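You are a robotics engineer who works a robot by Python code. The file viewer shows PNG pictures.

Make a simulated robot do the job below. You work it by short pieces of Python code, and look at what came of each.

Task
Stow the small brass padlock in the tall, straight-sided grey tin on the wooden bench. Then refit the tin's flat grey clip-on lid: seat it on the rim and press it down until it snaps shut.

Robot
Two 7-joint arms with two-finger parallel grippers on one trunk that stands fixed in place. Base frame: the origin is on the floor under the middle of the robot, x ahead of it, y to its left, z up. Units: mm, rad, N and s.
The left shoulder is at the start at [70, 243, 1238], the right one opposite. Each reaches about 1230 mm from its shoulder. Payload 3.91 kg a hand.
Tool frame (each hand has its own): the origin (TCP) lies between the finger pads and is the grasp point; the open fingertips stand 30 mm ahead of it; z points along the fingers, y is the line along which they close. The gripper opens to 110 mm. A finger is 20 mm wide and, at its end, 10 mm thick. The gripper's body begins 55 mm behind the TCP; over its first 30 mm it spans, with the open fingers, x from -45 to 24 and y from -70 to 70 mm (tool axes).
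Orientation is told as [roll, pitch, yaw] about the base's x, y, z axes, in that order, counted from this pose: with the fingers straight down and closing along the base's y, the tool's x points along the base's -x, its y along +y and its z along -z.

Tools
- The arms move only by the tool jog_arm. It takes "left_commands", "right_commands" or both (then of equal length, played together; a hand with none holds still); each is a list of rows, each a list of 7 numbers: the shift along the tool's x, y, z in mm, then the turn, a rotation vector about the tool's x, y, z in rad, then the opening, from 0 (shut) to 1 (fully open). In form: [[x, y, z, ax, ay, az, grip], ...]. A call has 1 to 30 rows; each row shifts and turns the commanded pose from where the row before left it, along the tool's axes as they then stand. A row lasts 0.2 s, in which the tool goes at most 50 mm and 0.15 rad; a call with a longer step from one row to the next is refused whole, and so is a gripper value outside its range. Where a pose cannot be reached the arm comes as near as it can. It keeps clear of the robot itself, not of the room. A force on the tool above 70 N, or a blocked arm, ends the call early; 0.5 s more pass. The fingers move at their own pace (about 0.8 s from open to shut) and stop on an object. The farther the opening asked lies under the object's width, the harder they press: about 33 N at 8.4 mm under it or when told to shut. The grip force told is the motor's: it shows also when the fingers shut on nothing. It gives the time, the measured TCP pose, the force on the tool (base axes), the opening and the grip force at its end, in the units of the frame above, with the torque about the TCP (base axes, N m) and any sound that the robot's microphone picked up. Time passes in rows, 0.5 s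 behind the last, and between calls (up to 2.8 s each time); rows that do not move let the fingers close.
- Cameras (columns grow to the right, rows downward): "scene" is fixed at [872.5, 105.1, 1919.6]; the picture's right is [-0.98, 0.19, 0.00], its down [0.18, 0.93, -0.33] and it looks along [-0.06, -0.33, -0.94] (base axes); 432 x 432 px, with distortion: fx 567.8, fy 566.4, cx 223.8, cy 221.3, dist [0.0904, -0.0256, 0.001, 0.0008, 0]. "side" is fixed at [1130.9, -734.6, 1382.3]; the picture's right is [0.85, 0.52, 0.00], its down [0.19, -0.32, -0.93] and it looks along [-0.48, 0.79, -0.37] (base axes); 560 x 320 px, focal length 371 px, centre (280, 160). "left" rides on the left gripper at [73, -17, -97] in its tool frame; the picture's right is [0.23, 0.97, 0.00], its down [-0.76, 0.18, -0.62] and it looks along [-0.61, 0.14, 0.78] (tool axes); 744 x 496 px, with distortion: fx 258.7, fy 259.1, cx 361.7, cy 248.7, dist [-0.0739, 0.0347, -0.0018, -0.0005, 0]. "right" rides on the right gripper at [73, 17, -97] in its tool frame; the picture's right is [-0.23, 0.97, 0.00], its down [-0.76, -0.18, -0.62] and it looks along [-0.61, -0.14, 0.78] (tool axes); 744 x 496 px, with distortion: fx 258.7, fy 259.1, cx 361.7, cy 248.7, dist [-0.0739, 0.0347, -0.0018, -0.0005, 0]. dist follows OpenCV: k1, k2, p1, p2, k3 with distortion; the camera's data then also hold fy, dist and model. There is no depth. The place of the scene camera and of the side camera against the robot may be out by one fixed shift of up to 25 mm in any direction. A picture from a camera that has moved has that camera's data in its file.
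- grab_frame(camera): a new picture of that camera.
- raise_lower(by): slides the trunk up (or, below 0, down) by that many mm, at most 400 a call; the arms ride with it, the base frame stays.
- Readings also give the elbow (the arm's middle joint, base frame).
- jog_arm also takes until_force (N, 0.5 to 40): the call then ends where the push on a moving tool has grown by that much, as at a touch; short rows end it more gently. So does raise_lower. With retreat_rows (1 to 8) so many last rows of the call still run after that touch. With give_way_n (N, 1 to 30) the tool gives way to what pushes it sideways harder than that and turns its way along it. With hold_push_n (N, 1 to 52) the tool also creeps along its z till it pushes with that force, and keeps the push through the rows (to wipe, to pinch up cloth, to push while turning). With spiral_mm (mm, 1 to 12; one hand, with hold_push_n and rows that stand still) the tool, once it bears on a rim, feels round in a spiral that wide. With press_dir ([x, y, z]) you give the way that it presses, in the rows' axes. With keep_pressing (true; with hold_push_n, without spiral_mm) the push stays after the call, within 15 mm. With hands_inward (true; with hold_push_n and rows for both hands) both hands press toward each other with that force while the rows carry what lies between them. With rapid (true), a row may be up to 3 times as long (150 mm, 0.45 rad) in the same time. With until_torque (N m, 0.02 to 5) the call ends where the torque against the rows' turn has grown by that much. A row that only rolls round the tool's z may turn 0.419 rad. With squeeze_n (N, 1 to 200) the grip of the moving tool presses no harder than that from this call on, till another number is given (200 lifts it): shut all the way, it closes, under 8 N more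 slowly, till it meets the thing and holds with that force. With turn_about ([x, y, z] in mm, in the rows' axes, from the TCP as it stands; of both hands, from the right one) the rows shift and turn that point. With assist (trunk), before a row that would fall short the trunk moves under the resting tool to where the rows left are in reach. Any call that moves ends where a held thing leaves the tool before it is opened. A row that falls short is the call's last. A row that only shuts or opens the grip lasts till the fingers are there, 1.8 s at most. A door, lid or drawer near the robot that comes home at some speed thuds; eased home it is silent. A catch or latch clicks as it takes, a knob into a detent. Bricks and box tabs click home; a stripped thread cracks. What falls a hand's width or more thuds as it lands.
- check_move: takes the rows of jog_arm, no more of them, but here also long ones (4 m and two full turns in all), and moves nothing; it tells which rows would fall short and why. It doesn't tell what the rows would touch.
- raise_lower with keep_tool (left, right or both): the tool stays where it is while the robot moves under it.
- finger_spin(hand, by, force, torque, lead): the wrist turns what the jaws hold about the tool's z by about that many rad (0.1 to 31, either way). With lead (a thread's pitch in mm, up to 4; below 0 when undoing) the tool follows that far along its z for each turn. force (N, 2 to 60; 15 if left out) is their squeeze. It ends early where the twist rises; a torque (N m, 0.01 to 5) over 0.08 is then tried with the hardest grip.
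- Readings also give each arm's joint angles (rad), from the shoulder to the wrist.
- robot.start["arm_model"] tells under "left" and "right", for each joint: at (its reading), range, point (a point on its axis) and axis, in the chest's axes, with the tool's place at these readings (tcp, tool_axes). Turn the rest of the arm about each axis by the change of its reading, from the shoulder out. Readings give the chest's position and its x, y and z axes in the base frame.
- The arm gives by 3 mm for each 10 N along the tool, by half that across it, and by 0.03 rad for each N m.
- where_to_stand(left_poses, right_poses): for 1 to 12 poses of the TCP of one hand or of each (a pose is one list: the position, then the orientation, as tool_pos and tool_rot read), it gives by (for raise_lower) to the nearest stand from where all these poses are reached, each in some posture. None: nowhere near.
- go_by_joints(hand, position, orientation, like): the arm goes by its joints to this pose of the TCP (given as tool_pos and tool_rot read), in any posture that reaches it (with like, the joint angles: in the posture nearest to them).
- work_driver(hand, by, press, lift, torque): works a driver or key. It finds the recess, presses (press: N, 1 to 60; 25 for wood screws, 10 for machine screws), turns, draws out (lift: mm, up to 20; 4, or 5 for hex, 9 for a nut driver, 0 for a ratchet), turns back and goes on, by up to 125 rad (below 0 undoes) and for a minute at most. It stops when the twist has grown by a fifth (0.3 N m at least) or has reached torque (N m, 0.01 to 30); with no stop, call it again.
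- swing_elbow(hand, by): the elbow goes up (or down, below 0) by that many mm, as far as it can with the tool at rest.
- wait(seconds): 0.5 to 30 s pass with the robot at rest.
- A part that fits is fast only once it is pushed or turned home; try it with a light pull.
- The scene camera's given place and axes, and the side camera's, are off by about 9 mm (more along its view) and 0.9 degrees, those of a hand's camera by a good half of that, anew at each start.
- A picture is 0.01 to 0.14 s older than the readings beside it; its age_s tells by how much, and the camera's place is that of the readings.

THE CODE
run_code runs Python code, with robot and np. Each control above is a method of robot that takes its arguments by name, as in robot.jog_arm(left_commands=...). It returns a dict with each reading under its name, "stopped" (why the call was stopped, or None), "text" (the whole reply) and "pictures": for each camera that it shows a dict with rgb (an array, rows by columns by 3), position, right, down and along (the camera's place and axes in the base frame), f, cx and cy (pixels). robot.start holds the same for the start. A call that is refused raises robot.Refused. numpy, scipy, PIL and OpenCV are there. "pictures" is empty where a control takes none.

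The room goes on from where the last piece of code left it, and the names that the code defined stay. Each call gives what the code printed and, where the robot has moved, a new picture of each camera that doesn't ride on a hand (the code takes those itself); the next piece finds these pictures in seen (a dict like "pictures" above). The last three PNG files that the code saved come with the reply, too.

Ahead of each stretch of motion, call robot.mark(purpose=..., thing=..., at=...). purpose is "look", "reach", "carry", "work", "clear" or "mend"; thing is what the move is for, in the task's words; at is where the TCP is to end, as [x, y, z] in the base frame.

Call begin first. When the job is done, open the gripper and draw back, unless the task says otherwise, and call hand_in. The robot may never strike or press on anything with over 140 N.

Request:
begin()

```text
The code runs in /workdir/runs/start0.
t: 0.0
left_tool_pos: [604.0, 216.5, 1322.5]
left_tool_rot: [0.0, 0.003, 0.001]
left_contact_force: [-0.3, -0.7, 0.0]
left_torque: [-0.01, -0.01, 0.0]
left_grip_width: 109.8
left_finger_force: 0.1
left_joint angles: [1.7, 0.881, -1.131, 2.075, 1.922, -1.991, 1.286]
left_elbow: [434.4, 639.7, 1305.1]
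right_tool_pos: [567.5, -300.1, 1298.7]
right_tool_rot: [0.001, -0.001, -0.002]
right_contact_force: [0.3, -0.5, 0.0]
right_torque: [0.0, 0.02, 0.0]
right_grip_width: 109.8
right_finger_force: 0.0
right_joint angles: [-0.302, 2.255, 0.599, 2.171, -0.923, 1.365, -2.297]
right_elbow: [203.7, -646.5, 1567.0]
trunk travel left (down, up): [-683.0, 257.0]
chest position: [9.8, -0.0, 1237.5]
chest axes: [[1.0, -0.0002, -0.0075], [0.0002, 1.0, 0.0003], [0.0075, -0.0003, 1.0]]
at 0 s; pictures: scene, side
```

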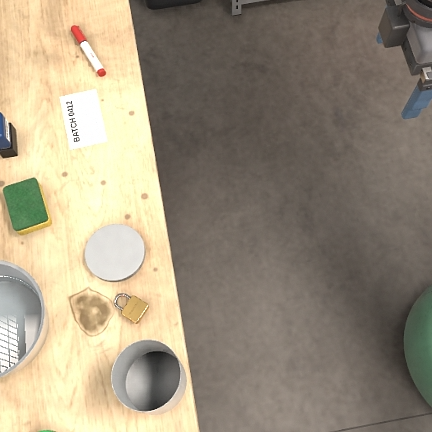

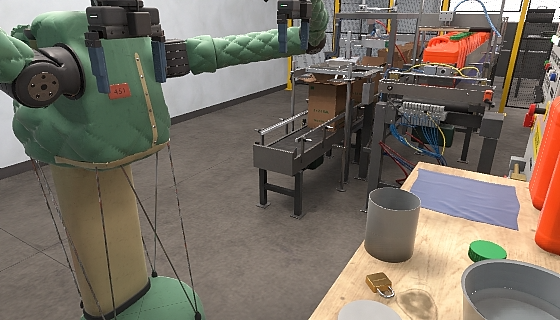

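```python
from PIL import Image
import cv2
print(robot.start.keys())
print(robot.start['text'])
for k,v in robot.start['pictures'].items():
    print(k,{a:(b if a!='rgb' else b.shape) for a,b in v.items()})
print(robot.start['arm_model'])
P=robot.start['pictures']
def save(img,name,s=1,box=None):
    im=Image.fromarray(img)
    if box: im=im.crop(box)
    im=im.resize((int(im.width*s),int(im.height*s)),Image.BICUBIC); im.save(name)
save(P['scene']['rgb'],'a.png',5,(50,205,220,432))
save(P['side']['rgb'],'b.png',5,(320,160,560,320))
L=robot.grab_frame(camera='left'); R=robot.grab_frame(camera='right')
print(L['text']); print(L['pictures'].keys())
save(np.vstack([L['pictures']['left']['rgb'],R['pictures']['right']['rgb']]),'c.png',1)
```

```text
dict_keys(['stopped', 'text', 't', 'left_tool_pos', 'left_tool_rot', 'left_contact_force', 'left_torque', 'left_grip_width', 'left_finger_force', 'left_joint angles', 'left_elbow', 'right_tool_pos', 'right_tool_rot', 'right_contact_force', 'right_torque', 'right_grip_width', 'right_finger_force', 'right_joint angles', 'right_elbow', 'trunk travel left (down, up)', 'chest position', 'chest axes', 'pictures', 'arm_model'])
t: 0.0
left_tool_pos: [604.0, 216.5, 1322.5]
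left_tool_rot: [0.0, 0.003, 0.001]
left_contact_force: [-0.3, -0.7, 0.0]
left_torque: [-0.01, -0.01, 0.0]
left_grip_width: 109.8
left_finger_force: 0.1
left_joint angles: [1.7, 0.881, -1.131, 2.075, 1.922, -1.991, 1.286]
left_elbow: [434.4, 639.7, 1305.1]
right_tool_pos: [567.5, -300.1, 1298.7]
right_tool_rot: [0.001, -0.001, -0.002]
right_contact_force: [0.3, -0.5, 0.0]
right_torque: [0.0, 0.02, 0.0]
right_grip_width: 109.8
right_finger_force: 0.0
right_joint angles: [-0.302, 2.255, 0.599, 2.171, -0.923, 1.365, -2.297]
right_elbow: [203.7, -646.5, 1567.0]
trunk travel left (down, up): [-683.0, 257.0]
chest position: [9.8, -0.0, 1237.5]
chest axes: [[1.0, -0.0002, -0.0075], [0.0002, 1.0, 0.0003], [0.0075, -0.0003, 1.0]]
scene {'position': array([ 872.5,  105.1, 1919.6]), 'right': array([-0.9818,  0.1898,  0.    ]), 'down': array([ 0.1789,  0.9254, -0.3342]), 'along': array([-0.0634, -0.3281, -0.9425]), 'f': 567.8, 'cx': 223.8, 'cy': 221.3, 'fy': 566.4, 'dist': array([ 0.0904, -0.0256,  0.001 ,  0.0008,  0.    ]), 'model': 'radial', 'age_s': 0.044, 'rgb': (432, 432, 3)}
right {'position': array([ 494. , -281.4, 1395.2]), 'right': array([2.302e-01, 9.732e-01, 5.000e-04]), 'down': array([ 0.76  , -0.1801,  0.6245]), 'along': array([ 0.6078, -0.1434, -0.7811]), 'f': 258.7, 'cx': 361.7, 'cy': 248.7, 'fy': 259.1, 'dist': array([-0.0739,  0.0347, -0.0018, -0.0005,  0.    ]), 'model': 'radial', 'age_s': 0.037, 'rgb': (496, 744, 3)}
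left {'position': array([ 529.9,  197.6, 1420.2]), 'right': array([-2.279e-01,  9.737e-01, -4.000e-04]), 'down': array([0.7627, 0.1788, 0.6215]), 'along': array([ 0.6053,  0.1414, -0.7833]), 'f': 258.7, 'cx': 361.7, 'cy': 248.7, 'fy': 259.1, 'dist': array([-0.0739,  0.0347, -0.0018, -0.0005,  0.    ]), 'model': 'radial', 'age_s': 0.029, 'rgb': (496, 744, 3)}
side {'position': array([1130.9, -734.6, 1382.3]), 'right': array([0.8545, 0.5194, 0.    ]), 'down': array([ 0.1943, -0.3197, -0.9274]), 'along': array([-0.4817,  0.7925, -0.3741]), 'f': 370.8, 'cx': 280.0, 'cy': 160.0, 'age_s': 0.048, 'rgb': (320, 560, 3)}
{'left': {'at': [1.69995, 0.88157, -1.13028, 2.07537, 1.92161, -1.9909, 1.28683], 'range': [[-1.15192, 2.96706], [-0.40143, 2.56563], [-2.56563, 2.56563], [0.03491, 2.51327], [-2.86234, 2.86234], [-2.00713, 2.00713], [-3.00197, 3.00197]], 'point': [[60.6, 156.3, 1.1], [60.6, 242.9, 1.1], [162.9, 368.1, 15.1], [424.8, 638.9, 67.1], [496.6, 513.7, 144.9], [581.4, 216.2, 284.6], [582.2, 216.2, 229.6]], 'axis': [[0.0, -1.0, 0.0003], [-0.1362, 0.0003, 0.9907], [-0.63, -0.7718, -0.0864], [0.4493, -0.2715, -0.8511], [-0.2499, 0.8765, -0.4115], [-0.9599, -0.2801, -0.0136], [-0.0142, 0.0, 0.9999]], 'slides': [False, False, False, False, False, False, False], 'tcp': [584.1, 216.2, 94.6], 'tool_axes': [[-0.9999, 0.0001, -0.0142], [0.0001, 1.0, 0.0], [0.0142, 0.0, -0.9999]]}, 'right': {'at': [-0.30107, 2.25566, 0.59847, 2.17067, -0.92363, 1.36502, -2.29633], 'range': [[-1.15192, 2.96706], [-0.40143, 2.56563], [-2.56563, 2.56563], [0.03491, 2.51327], [-2.86234, 2.86234], [-2.00713, 2.00713], [-3.00197, 3.00197]], 'point': [[60.6, -155.5, 1.2], [60.6, -242.1, 1.3], [90.3, -367.7, 99.6], [193.7, -647.6, 335.5], [322.9, -547.1, 326.7], [544.8, -298.8, 260.6], [545.7, -298.8, 205.6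]], 'axis': [[0.0, -1.0, 0.0003], [-0.9572, 0.0001, 0.2894], [0.1831, -0.7743, 0.6058], [-0.3541, 0.5229, 0.7754], [0.6537, 0.7313, -0.1947], [-0.747, 0.6647, -0.0117], [0.0154, -0.0004, -0.9999]], 'slides': [False, False, False, False, False, False, False], 'tcp': [547.8, -298.9, 70.6], 'tool_axes': [[-0.9999, 0.0015, -0.0154], [0.0015, 1.0, -0.0004], [0.0154, -0.0004, -0.9999]]}}
taken
dict_keys(['left'])
at 0 s; pictures: a.png, b.png, c.png
```

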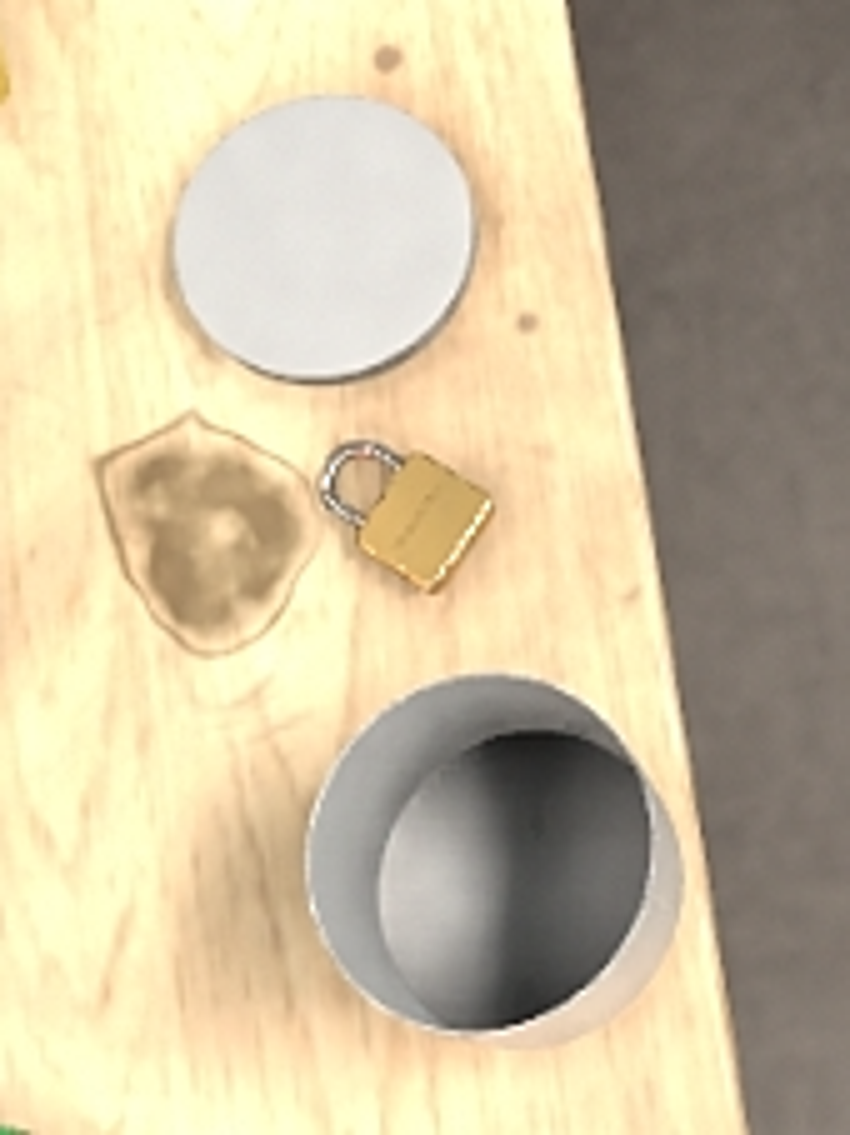

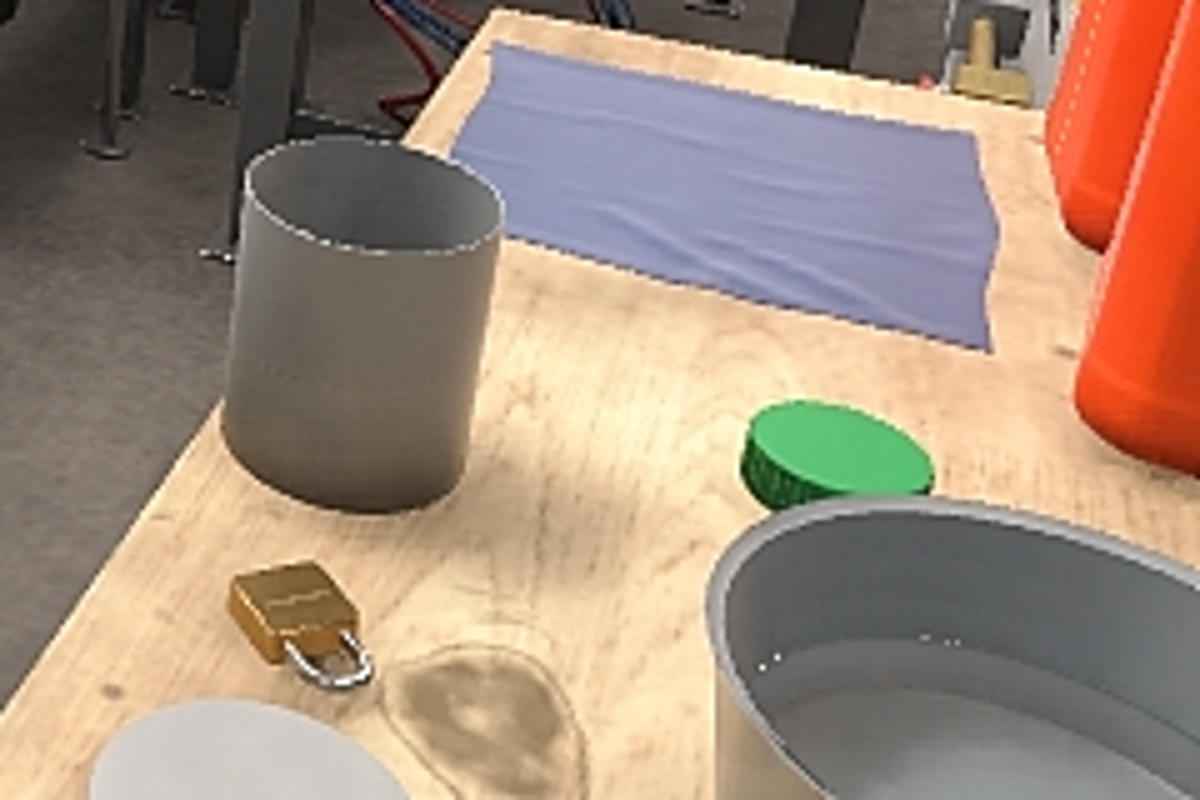

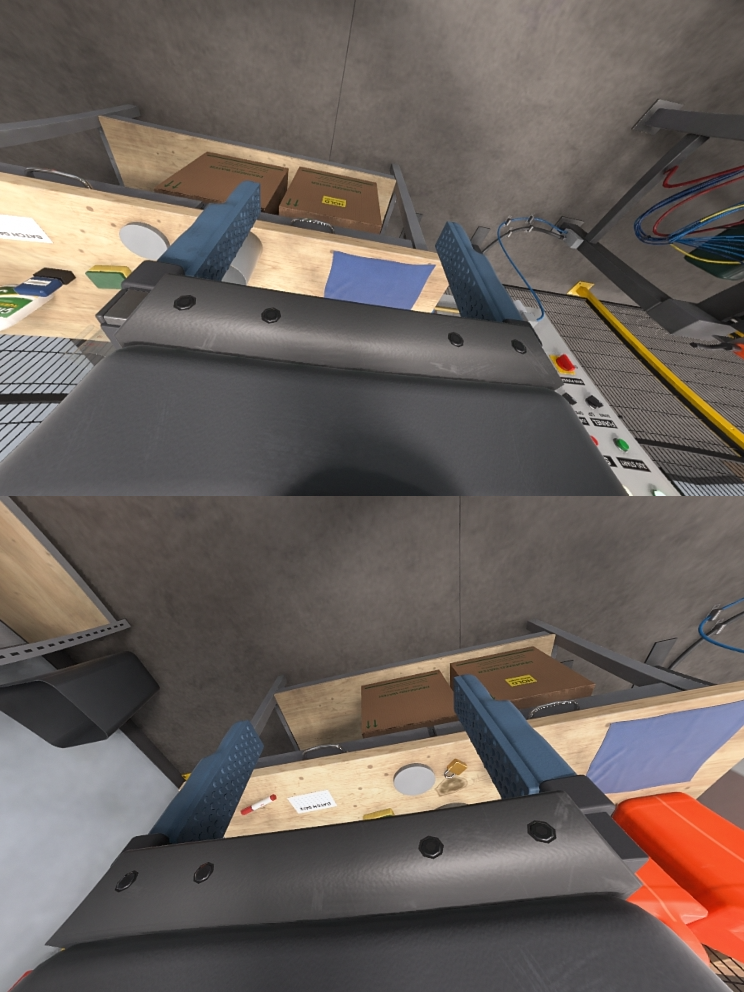

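```python
from scipy.spatial.transform import Rotation as Rot
from scipy.optimize import least_squares
def KD(p):
    K=np.array([[p['f'],0,p['cx']],[0,p.get('fy',p['f']),p['cy']],[0,0,1.]]); D=np.array(p.get('dist',np.zeros(5)),float); return K,D
def camR(p): return np.array([p['right'],p['down'],p['along']]).T
def ray(p,u,v):
    K,D=KD(p)
    xy=cv2.undistortPointsIter(np.array([[[u,v]]],float),K,D,None,None,(3,100,1e-9))[0,0]
    d=camR(p)@np.array([xy[0],xy[1],1]); return np.array(p['position'],float),d/np.linalg.norm(d)
def proj(p,X):
    X=np.atleast_2d(X).astype(float); K,D=KD(p)
    c=(X-p['position'])@camR(p)
    return cv2.projectPoints(c.reshape(-1,1,3),np.zeros(3),np.zeros(3),K,D)[0].reshape(-1,2)
def onz(p,u,v,z):
    o,d=ray(p,u,v); return o+d*(z-o[2])/d[2]
def tri(rs):
    A=np.zeros((3,3));b=np.zeros(3)
    for o,d in rs:
        M=np.eye(3)-np.outer(d,d);A+=M;b+=M@o
    X=np.linalg.solve(A,b)
    return X,[np.linalg.norm(np.cross(X-o,d)) for o,d in rs]
np.set_printoptions(precision=2,suppress=True)
def cs(x,y,box,s): return (box[0]+(x+.5)/s-.5, box[1]+(y+.5)/s-.5)
A=lambda x,y: cs(x,y,(50,205),5); B=lambda x,y: cs(x,y,(320,160),5)
sc,sd=P['scene'],P['side']
print('rim',tri([ray(sc,*A(480,852)),ray(sd,*B(374,195))]))
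print('lock top',tri([ray(sc,*A(425,520)),ray(sd,*B(296,597))]))
print('shackle',tri([ray(sc,*A(335,463)),ray(sd,*B(343,684))]))
# fits
rimA=[A(*q) for q in [(307,870),(330,775),(400,700),(490,673),(580,700),(640,770),(653,830),(630,925),(560,1005),(470,1031),(390,1008),(330,945)]]
rimB=[B(*q) for q in [(245,180),(280,150),(350,139),(430,152),(490,185),(503,215),(470,245),(400,253),(320,240),(265,212)]]
def circ(pts):
    pts=np.array(pts)[:,:2]
    r=least_squares(lambda q: np.linalg.norm(pts-q[:2],axis=1)-q[2],[*pts.mean(0),40]); return r.x,np.std(r.fun)
for z in range(980,1100,10):
    print(z,circ([onz(sc,*q,z) for q in rimA]),circ([onz(sd,*q,z) for q in rimB]))
save(P['right']['rgb'],'a.png',6,(370,230,520,330))
save(P['left']['rgb'],'b.png',5,(100,190,300,310))
```

```text
rim (array([ 974.46,   10.73, 1001.62]), [np.float64(3.8622979861853795), np.float64(3.8622979861852356)])
lock top (array([ 991.97, -120.38,  885.03]), [np.float64(3.118205330097667), np.float64(3.1182053300974095)])
shackle (array([1021.4 , -149.74,  877.43]), [np.float64(4.294067604446615), np.float64(4.2940676044464094)])
980 (array([980.15,   8.04,  54.44]), np.float64(0.38178532464935044)) (array([960.92,  53.29,  56.71]), np.float64(0.8573901337083679))
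990 (array([979.01,   9.08,  53.86]), np.float64(0.3777220495892385)) (array([965.14,  33.71,  55.3 ]), np.float64(0.8360779255625244))
1000 (array([977.86,  10.11,  53.29]), np.float64(0.3736587745291066)) (array([969.37,  14.12,  53.89]), np.float64(0.8147657174166069))
1010 (array([976.71,  11.14,  52.71]), np.float64(0.36959549946897924)) (array([973.59,  -5.46,  52.48]), np.float64(0.7934535092707716))
1020 (array([975.57,  12.17,  52.13]), np.float64(0.3655322244088575)) (array([977.82, -25.05,  51.07]), np.float64(0.7721413011249061))
1030 (array([974.42,  13.21,  51.55]), np.float64(0.3614689493487264)) (array([982.04, -44.63,  49.66]), np.float64(0.7508290929790138))
1040 (array([973.28,  14.24,  50.97]), np.float64(0.3574056742886064)) (array([986.27, -64.21,  48.25]), np.float64(0.7295168848331415))
1050 (array([972.13,  15.27,  50.39]), np.float64(0.3533423992284855)) (array([990.49, -83.8 ,  46.84]), np.float64(0.7082046766872995))
1060 (array([970.99,  16.31,  49.81]), np.float64(0.34927912416835666)) (array([ 994.72, -103.38,   45.43]), np.float64(0.6868924685414053))
1070 (array([969.84,  17.34,  49.23]), np.float64(0.34521584910823067)) (array([ 998.94, -122.97,   44.02]), np.float64(0.6655802603955396))
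1080 (array([968.69,  18.37,  48.65]), np.float64(0.3411525740481068)) (array([1003.17, -142.55,   42.61]), np.float64(0.6442680522496808))
1090 (array([967.55,  19.4 ,  48.07]), np.float64(0.33708929898798085)) (array([1007.39, -162.14,   41.2 ]), np.float64(0.622955844103781))
at 0 s; pictures: a.png, b.png
```

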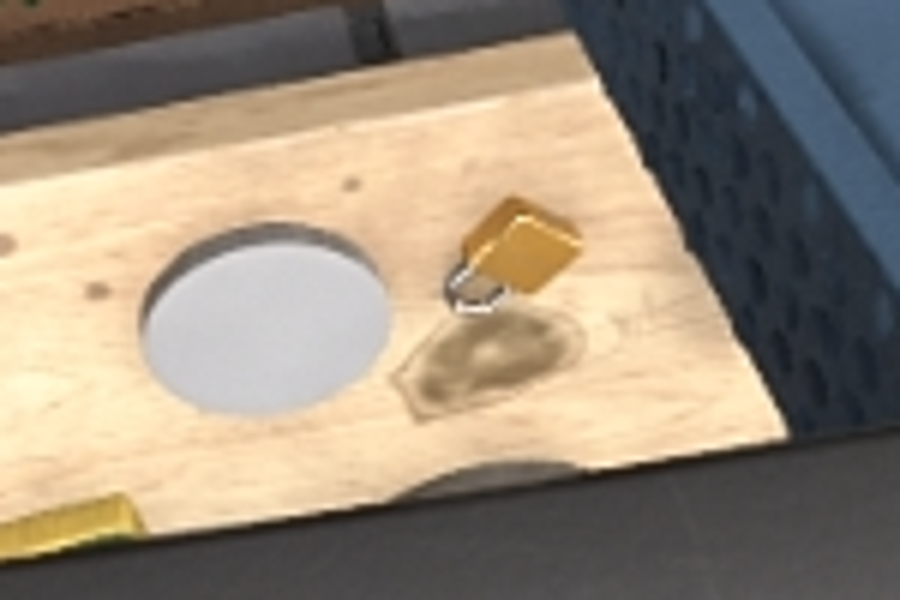

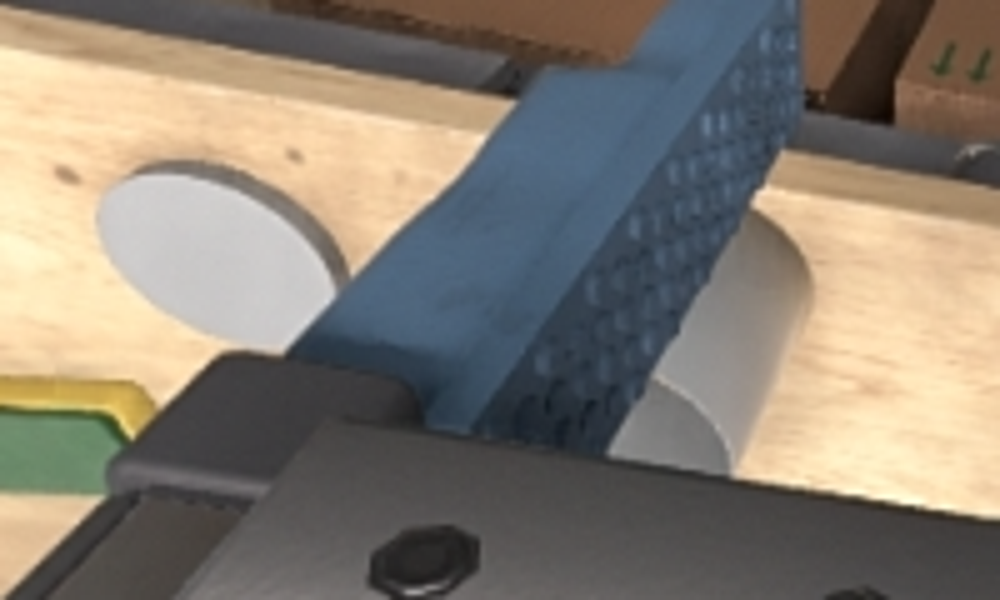

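```python
rc,lc=P['right'],P['left']
Rr=lambda x,y: cs(x,y,(370,230),6); Ll=lambda x,y: cs(x,y,(100,190),5)
print('knot1',tri([ray(sc,*A(527,322)),ray(sd,*B(112,691))]),tri([ray(rc,*Rr(351,184)),ray(lc,*Ll(294,156))]),tri([ray(sc,*A(527,322)),ray(sd,*B(112,691)),ray(rc,*Rr(351,184)),ray(lc,*Ll(294,156))]))
print('knot2',tri([ray(rc,*Rr(97,291)),ray(lc,*Ll(67,174))]),tri([ray(sc,*A(387,58)),ray(rc,*Rr(97,291)),ray(lc,*Ll(67,174))]))
lidA=[A(*q) for q in [(174,250),(190,180),(250,115),(330,95),(400,110),(455,160),(472,225),(450,300),(390,357),(310,376),(240,355),(190,305)]]
lidR=[Rr(*q) for q in [(145,340),(170,287),(230,250),(290,241),(350,257),(385,290),(388,325),(355,375),(300,407),(240,415),(180,397)]]
for z in range(860,900,10):
    print(z,circ([onz(sc,*q,z) for q in lidA]),circ([onz(rc,*q,z) for q in lidR]))
for z in [865,870]:
    print('edge',onz(sc,*A(567,0),z),onz(sc,*A(748,1130),z), onz(sc,130,0,z))
    print('edge r',onz(rc,*Rr(0,185),z),onz(rc,*Rr(595,78),z))
    print('edge s',onz(sd,*B(0,710),z),onz(sd,*B(497,8),z))
save(P['scene']['rgb'],'a.png',2.5)
save(P['side']['rgb'],'b.png',2.5)
```

```text
knot1 (array([ 944.8 , -191.64,  870.29]), [np.float64(4.003861951559523), np.float64(4.003861951559532)]) (array([ 964.2 , -215.01,  893.51]), [np.float64(2.100258183695738), np.float64(2.100258183695679)]) (array([ 953.18, -205.69,  894.07]), [np.float64(22.001233601227245), np.float64(10.069170508201513), np.float64(11.342991250718173), np.float64(11.084459077720028)])
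knot2 (array([1004.79, -333.67,  891.06]), [np.float64(1.893711620499031), np.float64(1.8937116204992326)]) (array([ 987.96, -315.62,  902.64]), [np.float64(20.531942780940735), np.float64(16.48102597045562), np.float64(7.171768056935956)])
860 (array([1021.09, -243.94,   57.09]), np.float64(0.3614625335943377)) (array([1082.08, -259.13,   61.56]), np.float64(0.9934015103603131))
870 (array([1019.69, -240.65,   56.55]), np.float64(0.35805122240527737)) (array([1071.09, -259.55,   60.41]), np.float64(0.9748401966390265))
880 (array([1018.29, -237.35,   56.01]), np.float64(0.35463991121618255)) (array([1060.1 , -259.96,   59.26]), np.float64(0.9562788829178381))
890 (array([1016.89, -234.06,   55.47]), np.float64(0.3512286000271346)) (array([1049.11, -260.38,   58.11]), np.float64(0.9377175691965975))
edge [ 913.63 -319.7   865.  ] [916.09 106.49 865.  ] [ 908.43 -822.62  865.  ]
edge r [ 951.22 -367.24  865.  ] [ 951.38 -102.37  865.  ]
edge s [ 906.26 -218.98  865.  ] [910.39 618.21 865.  ]
edge [ 913.44 -317.69  870.  ] [915.88 106.49 870.  ] [ 908.26 -818.22  870.  ]
edge r [ 946.91 -366.43  870.  ] [ 947.07 -104.06  870.  ]
edge s [ 908.43 -223.97  870.  ] [912.52 605.13 870.  ]
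at 0 s; pictures: a.png, b.png
```

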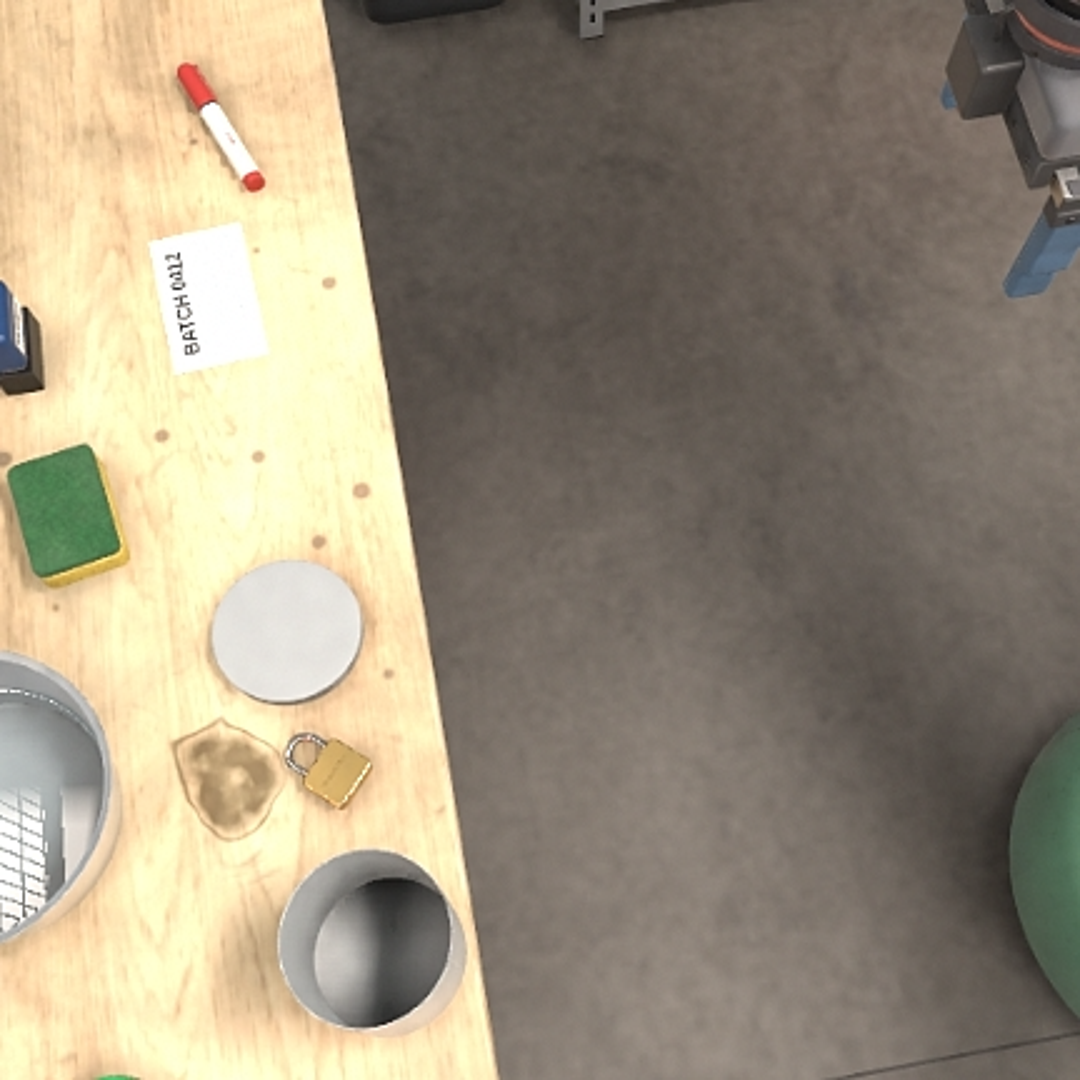

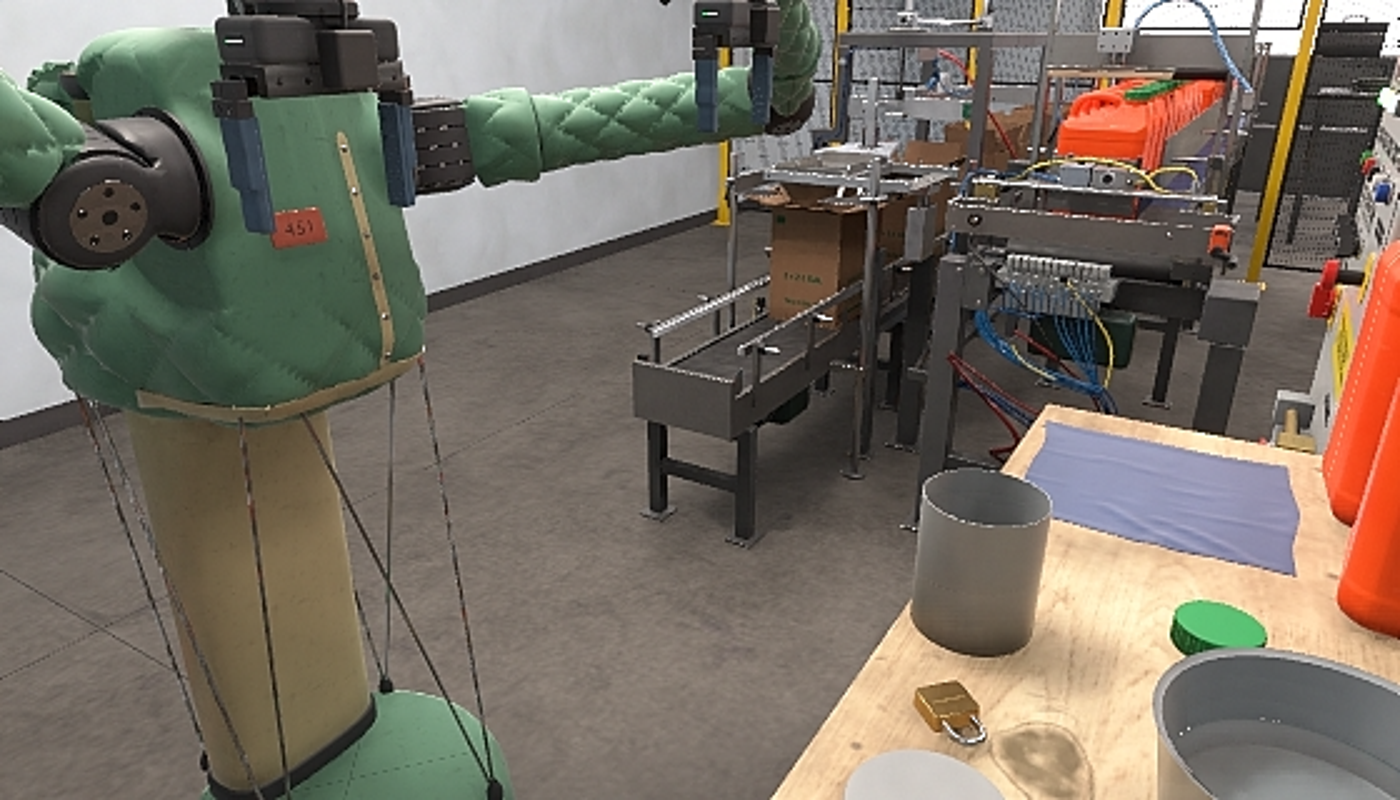

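```python
save(P['side']['rgb'],'a.png',8,(70,0,190,105))
save(P['side']['rgb'],'b.png',12,(255,0,335,65))
save(P['scene']['rgb'],'c.png',8,(360,0,432,130))
for q in [(415,452),(494,500),(432,588),(357,538),(332,462)]:
    print(onz(sc,*A(*q),886))
for q in [(521,213),(583,243),(530,294),(468,264)]:
    print(onz(rc,*Rr(*q),910))
baseB=[B(*q) for q in [(221,425),(240,465),(290,497),(370,513),(430,503),(462,480)]]
for z in [860,865,870,875]: print(z,circ([onz(sd,*q,z) for q in baseB]))
```

```text
[ 995.09 -145.02  886.  ]
[ 969.2  -121.79  886.  ]
[995.7  -94.38 886.  ]
[1019.92 -117.64  886.  ]
[1025.36 -147.21  886.  ]
[ 979.77 -147.04  910.  ]
[1004.36 -120.33  910.  ]
[1030.9  -143.11  910.  ]
[1005.14 -170.09  910.  ]
860 (array([965.75,  30.53,  56.21]), np.float64(0.38704632236025366))
865 (array([967.33,  23.2 ,  55.68]), np.float64(0.38334111153930284))
870 (array([968.91,  15.88,  55.14]), np.float64(0.37963590071831954))
875 (array([970.49,   8.56,  54.6 ]), np.float64(0.375930689897317))
at 0 s; pictures: a.png, b.png, c.png
```

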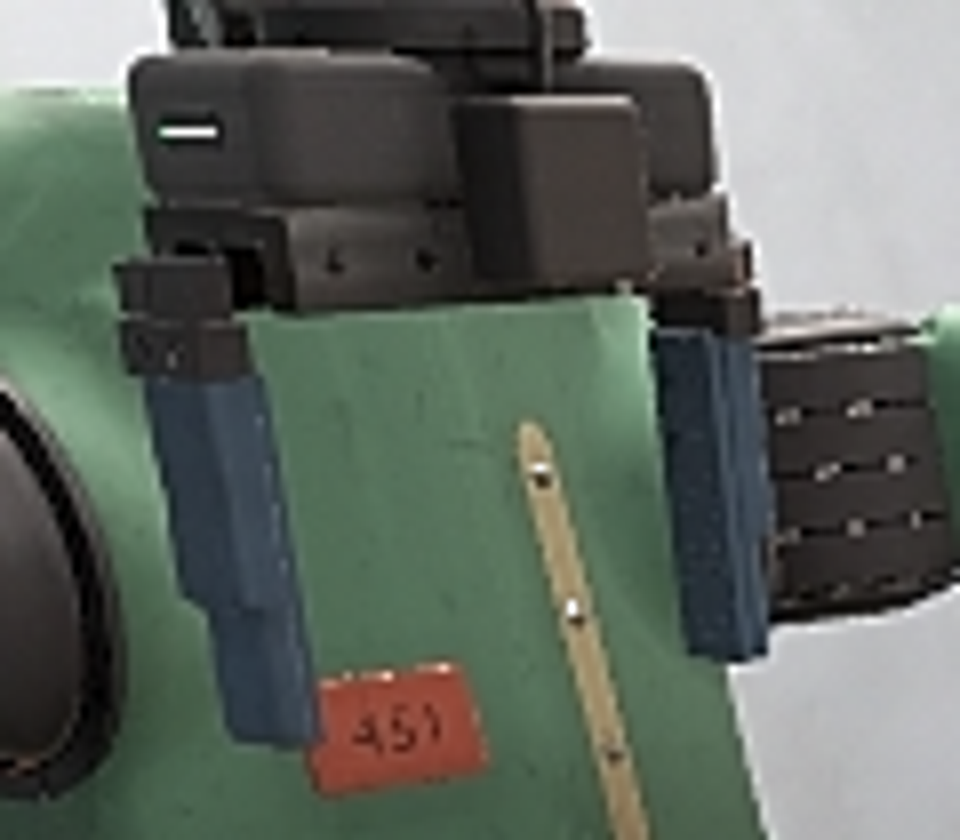

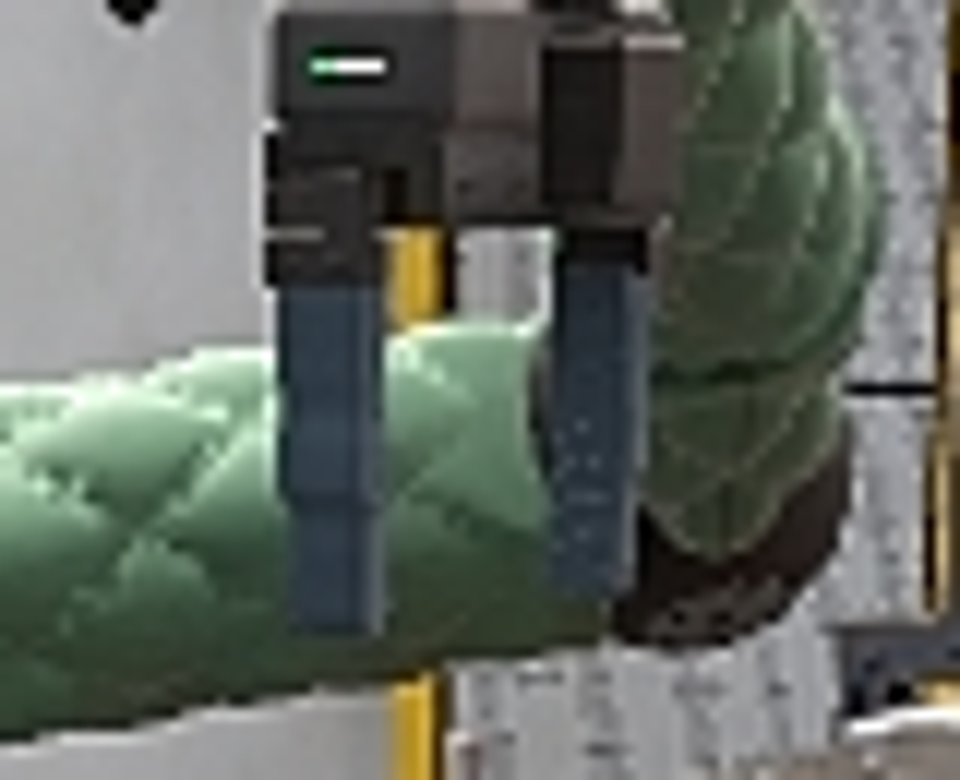

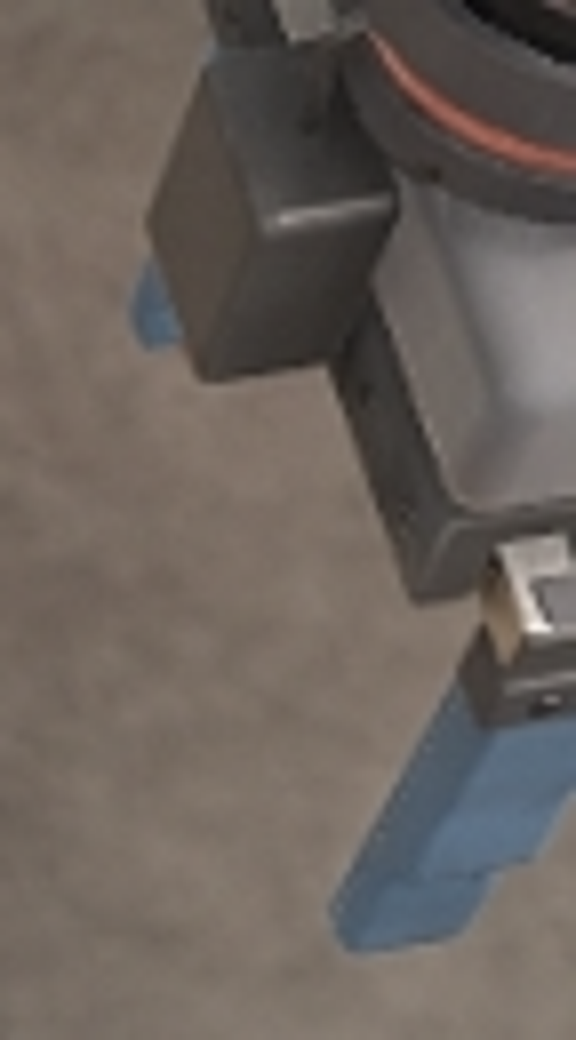

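```python
R0=np.diag([-1.,1,-1])
def toR(rpy): return Rot.from_euler('xyz',rpy).as_matrix()@R0
def toRPY(Rm): return Rot.from_matrix(Rm@R0.T).as_euler('xyz')
def pose(r,h): return np.array(r[h+'_tool_pos'],float),toR(r[h+'_tool_rot'])
pr,Rr0=pose(robot.start,'right'); pl,Rl0=pose(robot.start,'left')
S1=lambda x,y: cs(x,y,(70,0),8); S2=lambda x,y: cs(x,y,(255,0),12); S3=lambda x,y: cs(x,y,(360,0),8)
known=[('side',pr+Rr0@[10,-65,30],S1(228,740)),('side',pr+Rr0@[-10,-65,30],S1(302,751)),
('side',pr+Rr0@[10,55,30],S1(690,655)),('side',pr+Rr0@[-10,65,30],S1(768,655)),
('side',pl+Rl0@[10,-65,30],S2(293,630)),('side',pl+Rl0@[-10,-55,30],S2(385,631)),('side',pl+Rl0@[10,55,30],S2(552,598)),('side',pl+Rl0@[-10,65,30],S2(635,598)),
('scene',pr+Rr0@[-10,55,30],S3(330,915)),('scene',pr+Rr0@[-10,65,30],S3(346,954)),('scene',pr+Rr0@[10,65,30],S3(442,942))]
for c,X,uv in known: print(c,proj(P[c],X)[0],np.array(uv))
save(P['right']['rgb'],'a.png',6,(225,255,415,345))
save(P['left']['rgb'],'b.png',6,(0,195,180,305))
save(P['scene']['rgb'],'c.png',5,(0,15,170,245))
```

```text
side [99.28 84.73] [98.06 92.06]
side [106.89  85.91] [107.31  93.44]
side [156.37  74.68] [155.81  81.44]
side [167.79  74.82] [165.56  81.44]
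side [280.53  46.51] [278.96  52.04]
side [288.86  46.6 ] [286.62  52.12]
side [301.66  43.36] [300.54  49.38]
side [309.29  43.43] [307.46  49.38]
scene [395.38  99.16] [400.81 113.94]
scene [397.56 105.77] [402.81 118.81]
scene [412.7  103.08] [414.81 117.31]
at 0 s; pictures: a.png, b.png, c.png
```

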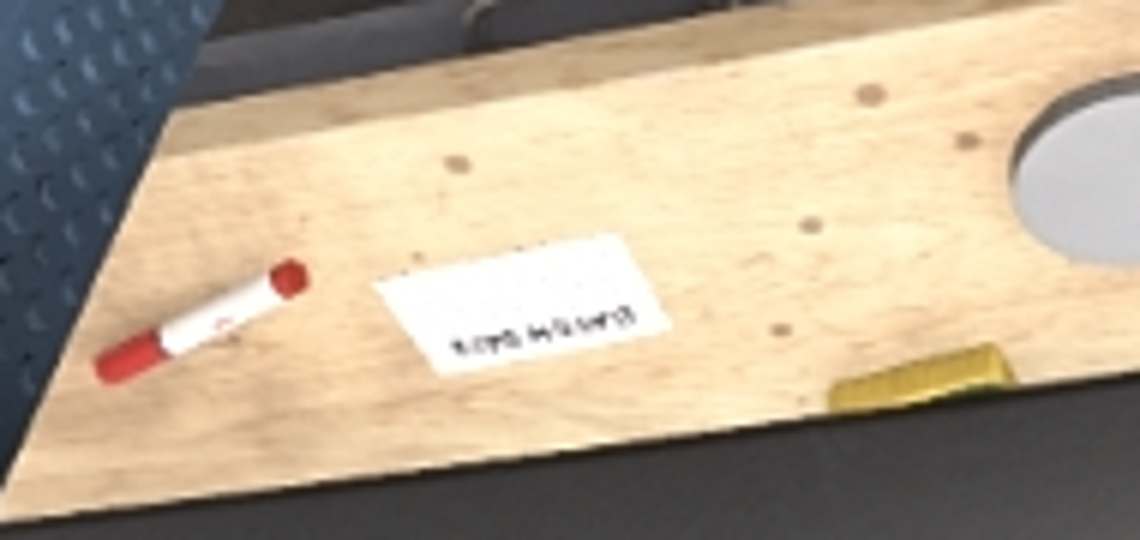

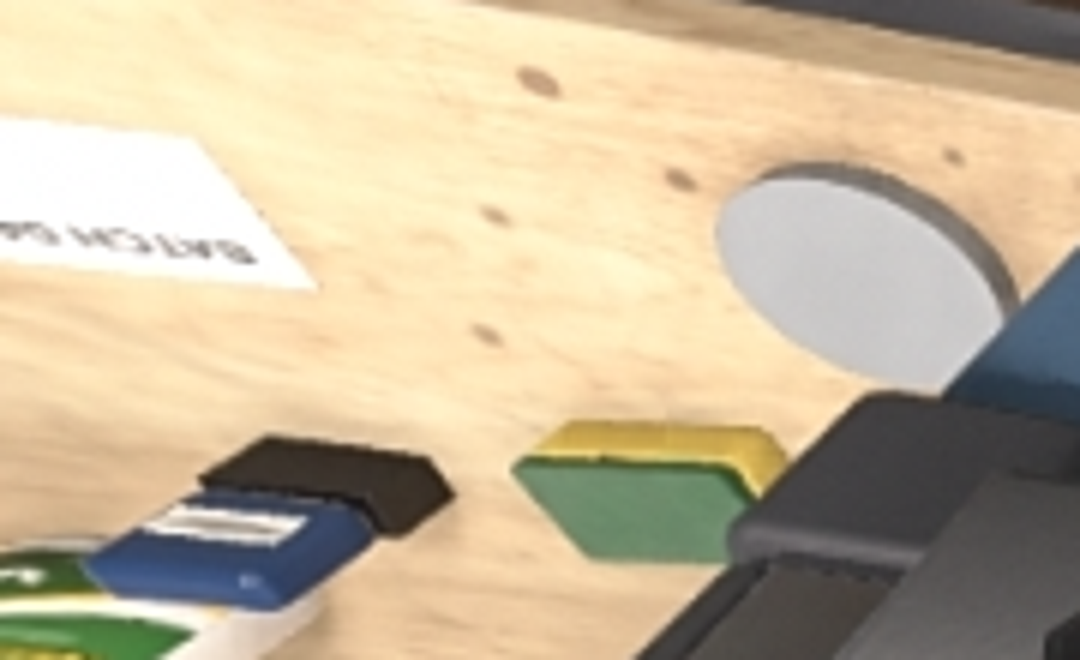

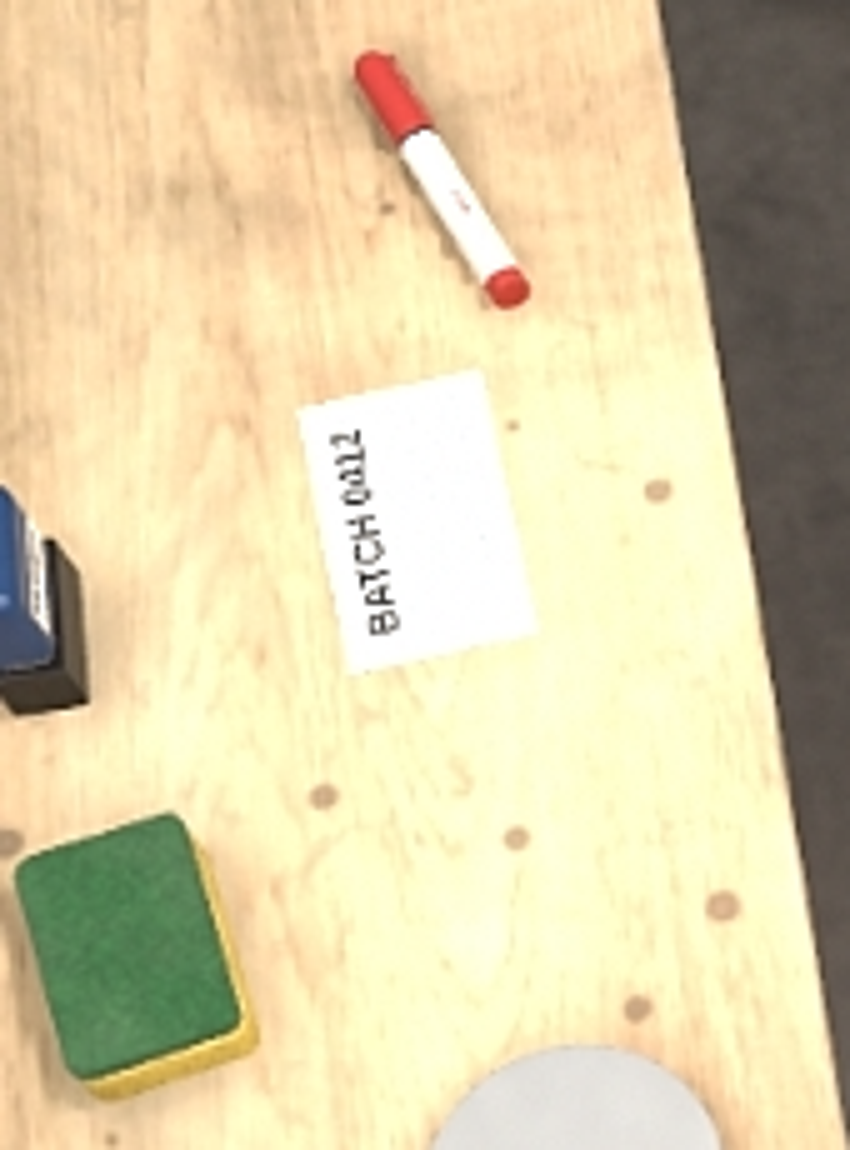

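```python
R2=lambda x,y: cs(x,y,(225,255),6); L2=lambda x,y: cs(x,y,(0,195),6); A2=lambda x,y: cs(x,y,(0,15),5)
views={'sc':('scene',sc),'sd':('side',sd),'r0':('right',rc),'l0':('left',lc)}
marks={
'k1':{'sc':A(527,322),'sd':B(112,691),'r0':Rr(351,184),'l0':L2(953,157)},
'k2':{'sc':A2(637,1008),'r0':R2(967,141),'l0':L2(681,179)},
'k3':{'sc':A2(722,906),'r0':R2(870,95),'l0':L2(538,82)},
'k4':{'sc':A2(516,838),'r0':R2(811,225),'l0':L2(495,215)},
'k5':{'sc':A2(323,796),'r0':R2(781,330),'l0':L2(486,335)},
'k6':{'sc':A2(657,490),'r0':R2(457,164)},
'p1':{'sc':A2(538,633),'r0':R2(617,231),'l0':L2(193,138)},
'p2':{'sc':A2(350,676),'r0':R2(673,328),'l0':L2(319,290)},
'p3':{'sc':A2(298,408),'r0':R2(441,378)},
'p4':{'sc':A2(481,368),'r0':R2(372,284)},
's1':{'sc':A(193,411),'sd':B(383,668)},
}
marks['s1']={'sc':A(193,411),'r0':Rr(391,378)}
marks['s2']={'sc':A(95,462),'r0':Rr(414,421)}
lidL=[L2(*q) for q in [(717,235),(735,200),(800,178),(870,192),(940,232),(990,290),(760,312),(830,362),(900,385)]]
lidB=[B(*q) for q in [(92,775),(130,730),(190,704),(250,700),(320,718),(380,760)]]
rimL=[Ll(*q) for q in [(655,378),(700,410),(727,455)]]
baseL=[Ll(*q) for q in [(760,212),(795,243),(812,280)]]
baseA=[A(*q) for q in [(682,880),(655,975),(590,1035),(530,1048)]]
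circs={'rim':{'sc':rimA,'sd':rimB,'l0':rimL},'base':{'sd':baseB,'l0':baseL,'sc':baseA},'lid':{'sc':lidA,'r0':lidR,'l0':lidL,'sd':lidB},'lidb':{}}
cams=['scene','side','right','left']
def corr(p,cam,x):
    i=cams.index(cam); d=x[6*i:6*i+6]; Rm=camR(p); q=dict(p)
    q['position']=p['position']+Rm@d[:3]+(x[24:27] if i<2 else 0)
    Rn=Rm@Rot.from_rotvec(d[3:]/1000).as_matrix(); q['right'],q['down'],q['along']=Rn.T; return q
def unpack(x):
    g=dict(zip(['zb','tx','ty','tr','tz','lx','ly','lr','lz'],x[27:36])); return g
def cres(p,pts,c,r):
    out=[]
    for uv in pts:
        X=onz(p,*uv,c[2]); a=np.arctan2(X[1]-c[1],X[0]-c[0])
        q=proj(p,[[c[0]+r*np.cos(a+e),c[1]+r*np.sin(a+e),c[2]] for e in (0,.01)])
        t=q[1]-q[0];t/=np.linalg.norm(t); dd=np.array(uv)-q[0]; out.append(t[0]*dd[1]-t[1]*dd[0])
    return out
def resid(x,verbose=False):
    g=unpack(x); V={k:corr(p,c,x) for k,(c,p) in views.items()}; res=[]
    for i,c in enumerate(cams):
        s=np.array([5,5,8,9,9,9.])*(1 if i<2 else .6); res+=list(x[6*i:6*i+6]/s)
    res+=list(x[24:27]/14)
    for c,X,uv in known:
        e=proj(corr(P[c],c,x),X)[0]-uv; res+=list(e/1.0)
        if verbose: print('known',c,e)
    for j,(m,ob) in enumerate(marks.items()):
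        X=[*x[36+2*j:38+2*j],g['zb']]
        for v,uv in ob.items():
            e=proj(V[v],X)[0]-uv; res+=list(e/.4)
            if verbose: print(m,v,e)
    C={'rim':([g['tx'],g['ty'],g['tz']],g['tr']),'base':([g['tx'],g['ty'],g['zb']],g['tr']+.4),'lid':([g['lx'],g['ly'],g['lz']],g['lr']),'lidb':([g['lx'],g['ly'],g['zb']],g['lr'])}
    for n,ob in circs.items():
        for v,pts in ob.items():
            e=np.array(cres(V[v],pts,*C[n])); res+=list(e/.5)
            if verbose: print(n,v,e)
    return np.array(res)
def solve(verbose=False):
    x0=np.r_[np.zeros(27),895,985,-10,53,1025,1030,-260,56,907]
    for m,ob in marks.items():
        v,uv=list(ob.items())[-1]; x0=np.r_[x0,onz(views[v][1],*uv,895)[:2]]
    r=least_squares(resid,x0,loss='soft_l1'); cov=np.linalg.inv(r.jac.T@r.jac); sdv=np.sqrt(np.diag(cov))
    resid(r.x,verbose)
    print(r.x[:24].reshape(4,6),r.x[24:27]); print({k:(round(float(v),1),round(float(s),1)) for (k,v),s in zip(unpack(r.x).items(),sdv[27:36])}); return r.x
X=solve(True)
g=unpack(X)
for q in [(415,452),(494,500),(432,588),(357,538),(332,462)]:
    print(onz(corr(sc,'scene',X),*A(*q),g['zb']+16))
```

```text
known side [0.58 0.  ]
known side [-1.13 -0.16]
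known side [-0.52  0.02]
known side [1.04 0.14]
known side [-0.26  0.23]
known side [0.33 0.21]
known side [-0.79 -0.5 ]
known side [-0.13 -0.45]
known scene [-0.67 -0.42]
known scene [-0.42  1.26]
known scene [2.74 0.08]
k1 sc [ 0.17 -0.03]
k1 sd [ 0.19 -0.2 ]
k1 r0 [-0.14  0.01]
k1 l0 [-0.12  0.15]
k2 sc [0.19 0.06]
k2 r0 [0.21 0.15]
k2 l0 [-0.34  0.27]
k3 sc [ 0.11 -0.02]
k3 r0 [0.1  0.09]
k3 l0 [-0.07  0.1 ]
k4 sc [ 0.22 -0.05]
k4 r0 [0.07 0.15]
k4 l0 [-0.05  0.26]
k5 sc [0.1  0.01]
k5 r0 [0.18 0.26]
k5 l0 [-0.13  0.04]
k6 sc [ 0.2 -0.1]
k6 r0 [0.14 0.44]
p1 sc [-0.28 -0.13]
p1 r0 [-0.07 -0.14]
p1 l0 [ 0.23 -0.61]
p2 sc [-0.1  -0.38]
p2 r0 [0.01 0.03]
p2 l0 [ 0.45 -0.58]
p3 sc [-0.16  0.06]
p3 r0 [-0.11 -0.59]
p4 sc [-0.18  0.17]
p4 r0 [-0.25 -0.4 ]
s1 sc [-0.12  0.12]
s1 r0 [-0.23 -0.47]
s2 sc [-0.06 -0.24]
s2 r0 [ 0.49 -0.08]
rim sc [ 0.36 -0.03 -0.19 -0.1  -0.15  0.24  0.06 -0.53  0.08  0.22 -0.09 -0.18]
rim sd [ 0.35 -0.41  0.08  0.26  0.17  0.08  0.11 -0.01  0.16  0.13]
rim l0 [ 0.   -0.09 -0.45]
base sd [ 0.27  0.03 -0.03 -0.24 -0.34  0.21]
base l0 [-0.02 -0.08 -0.35]
base sc [-0.12  0.13  0.43 -0.18]
lid sc [ 0.07  0.23  0.65  0.02  0.02  0.11 -0.02 -0.03  0.11 -0.08 -0.52 -0.27]
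lid r0 [-0.23 -0.23  0.1   0.24  0.07  0.26 -0.1  -0.39  0.12  0.27  0.04]
lid l0 [-0.1  -0.75  0.02  0.29  0.2  -0.1  -0.17  0.04  0.04]
lid sd [ 0.21 -0.66 -0.26  0.37  0.63 -0.01]
[[ 0.97  0.19  5.16 24.32 -7.79  0.56]
 [ 1.21 -1.95 -3.36  7.85  1.25  2.8 ]
 [ 1.64 -0.19  1.6   6.39  6.29  1.73]
 [ 0.75 -1.39 -4.69  8.08  0.93  4.16]] [1.78 0.29 3.89]
{'zb': (900.5, 2.8), 'tx': (978.3, 2.3), 'ty': (-11.1, 2.5), 'tr': (52.0, 0.3), 'tz': (1025.4, 2.3), 'lx': (1018.9, 2.7), 'ly': (-255.2, 2.2), 'lr': (54.9, 0.4), 'lz': (912.7, 2.8)}
[ 996.01 -165.27  916.54]
[ 970.63 -142.5   916.54]
[ 996.36 -115.59  916.54]
[1020.11 -138.35  916.54]
[1025.58 -167.38  916.54]
at 0 s; pictures: none, as the robot has not moved
```

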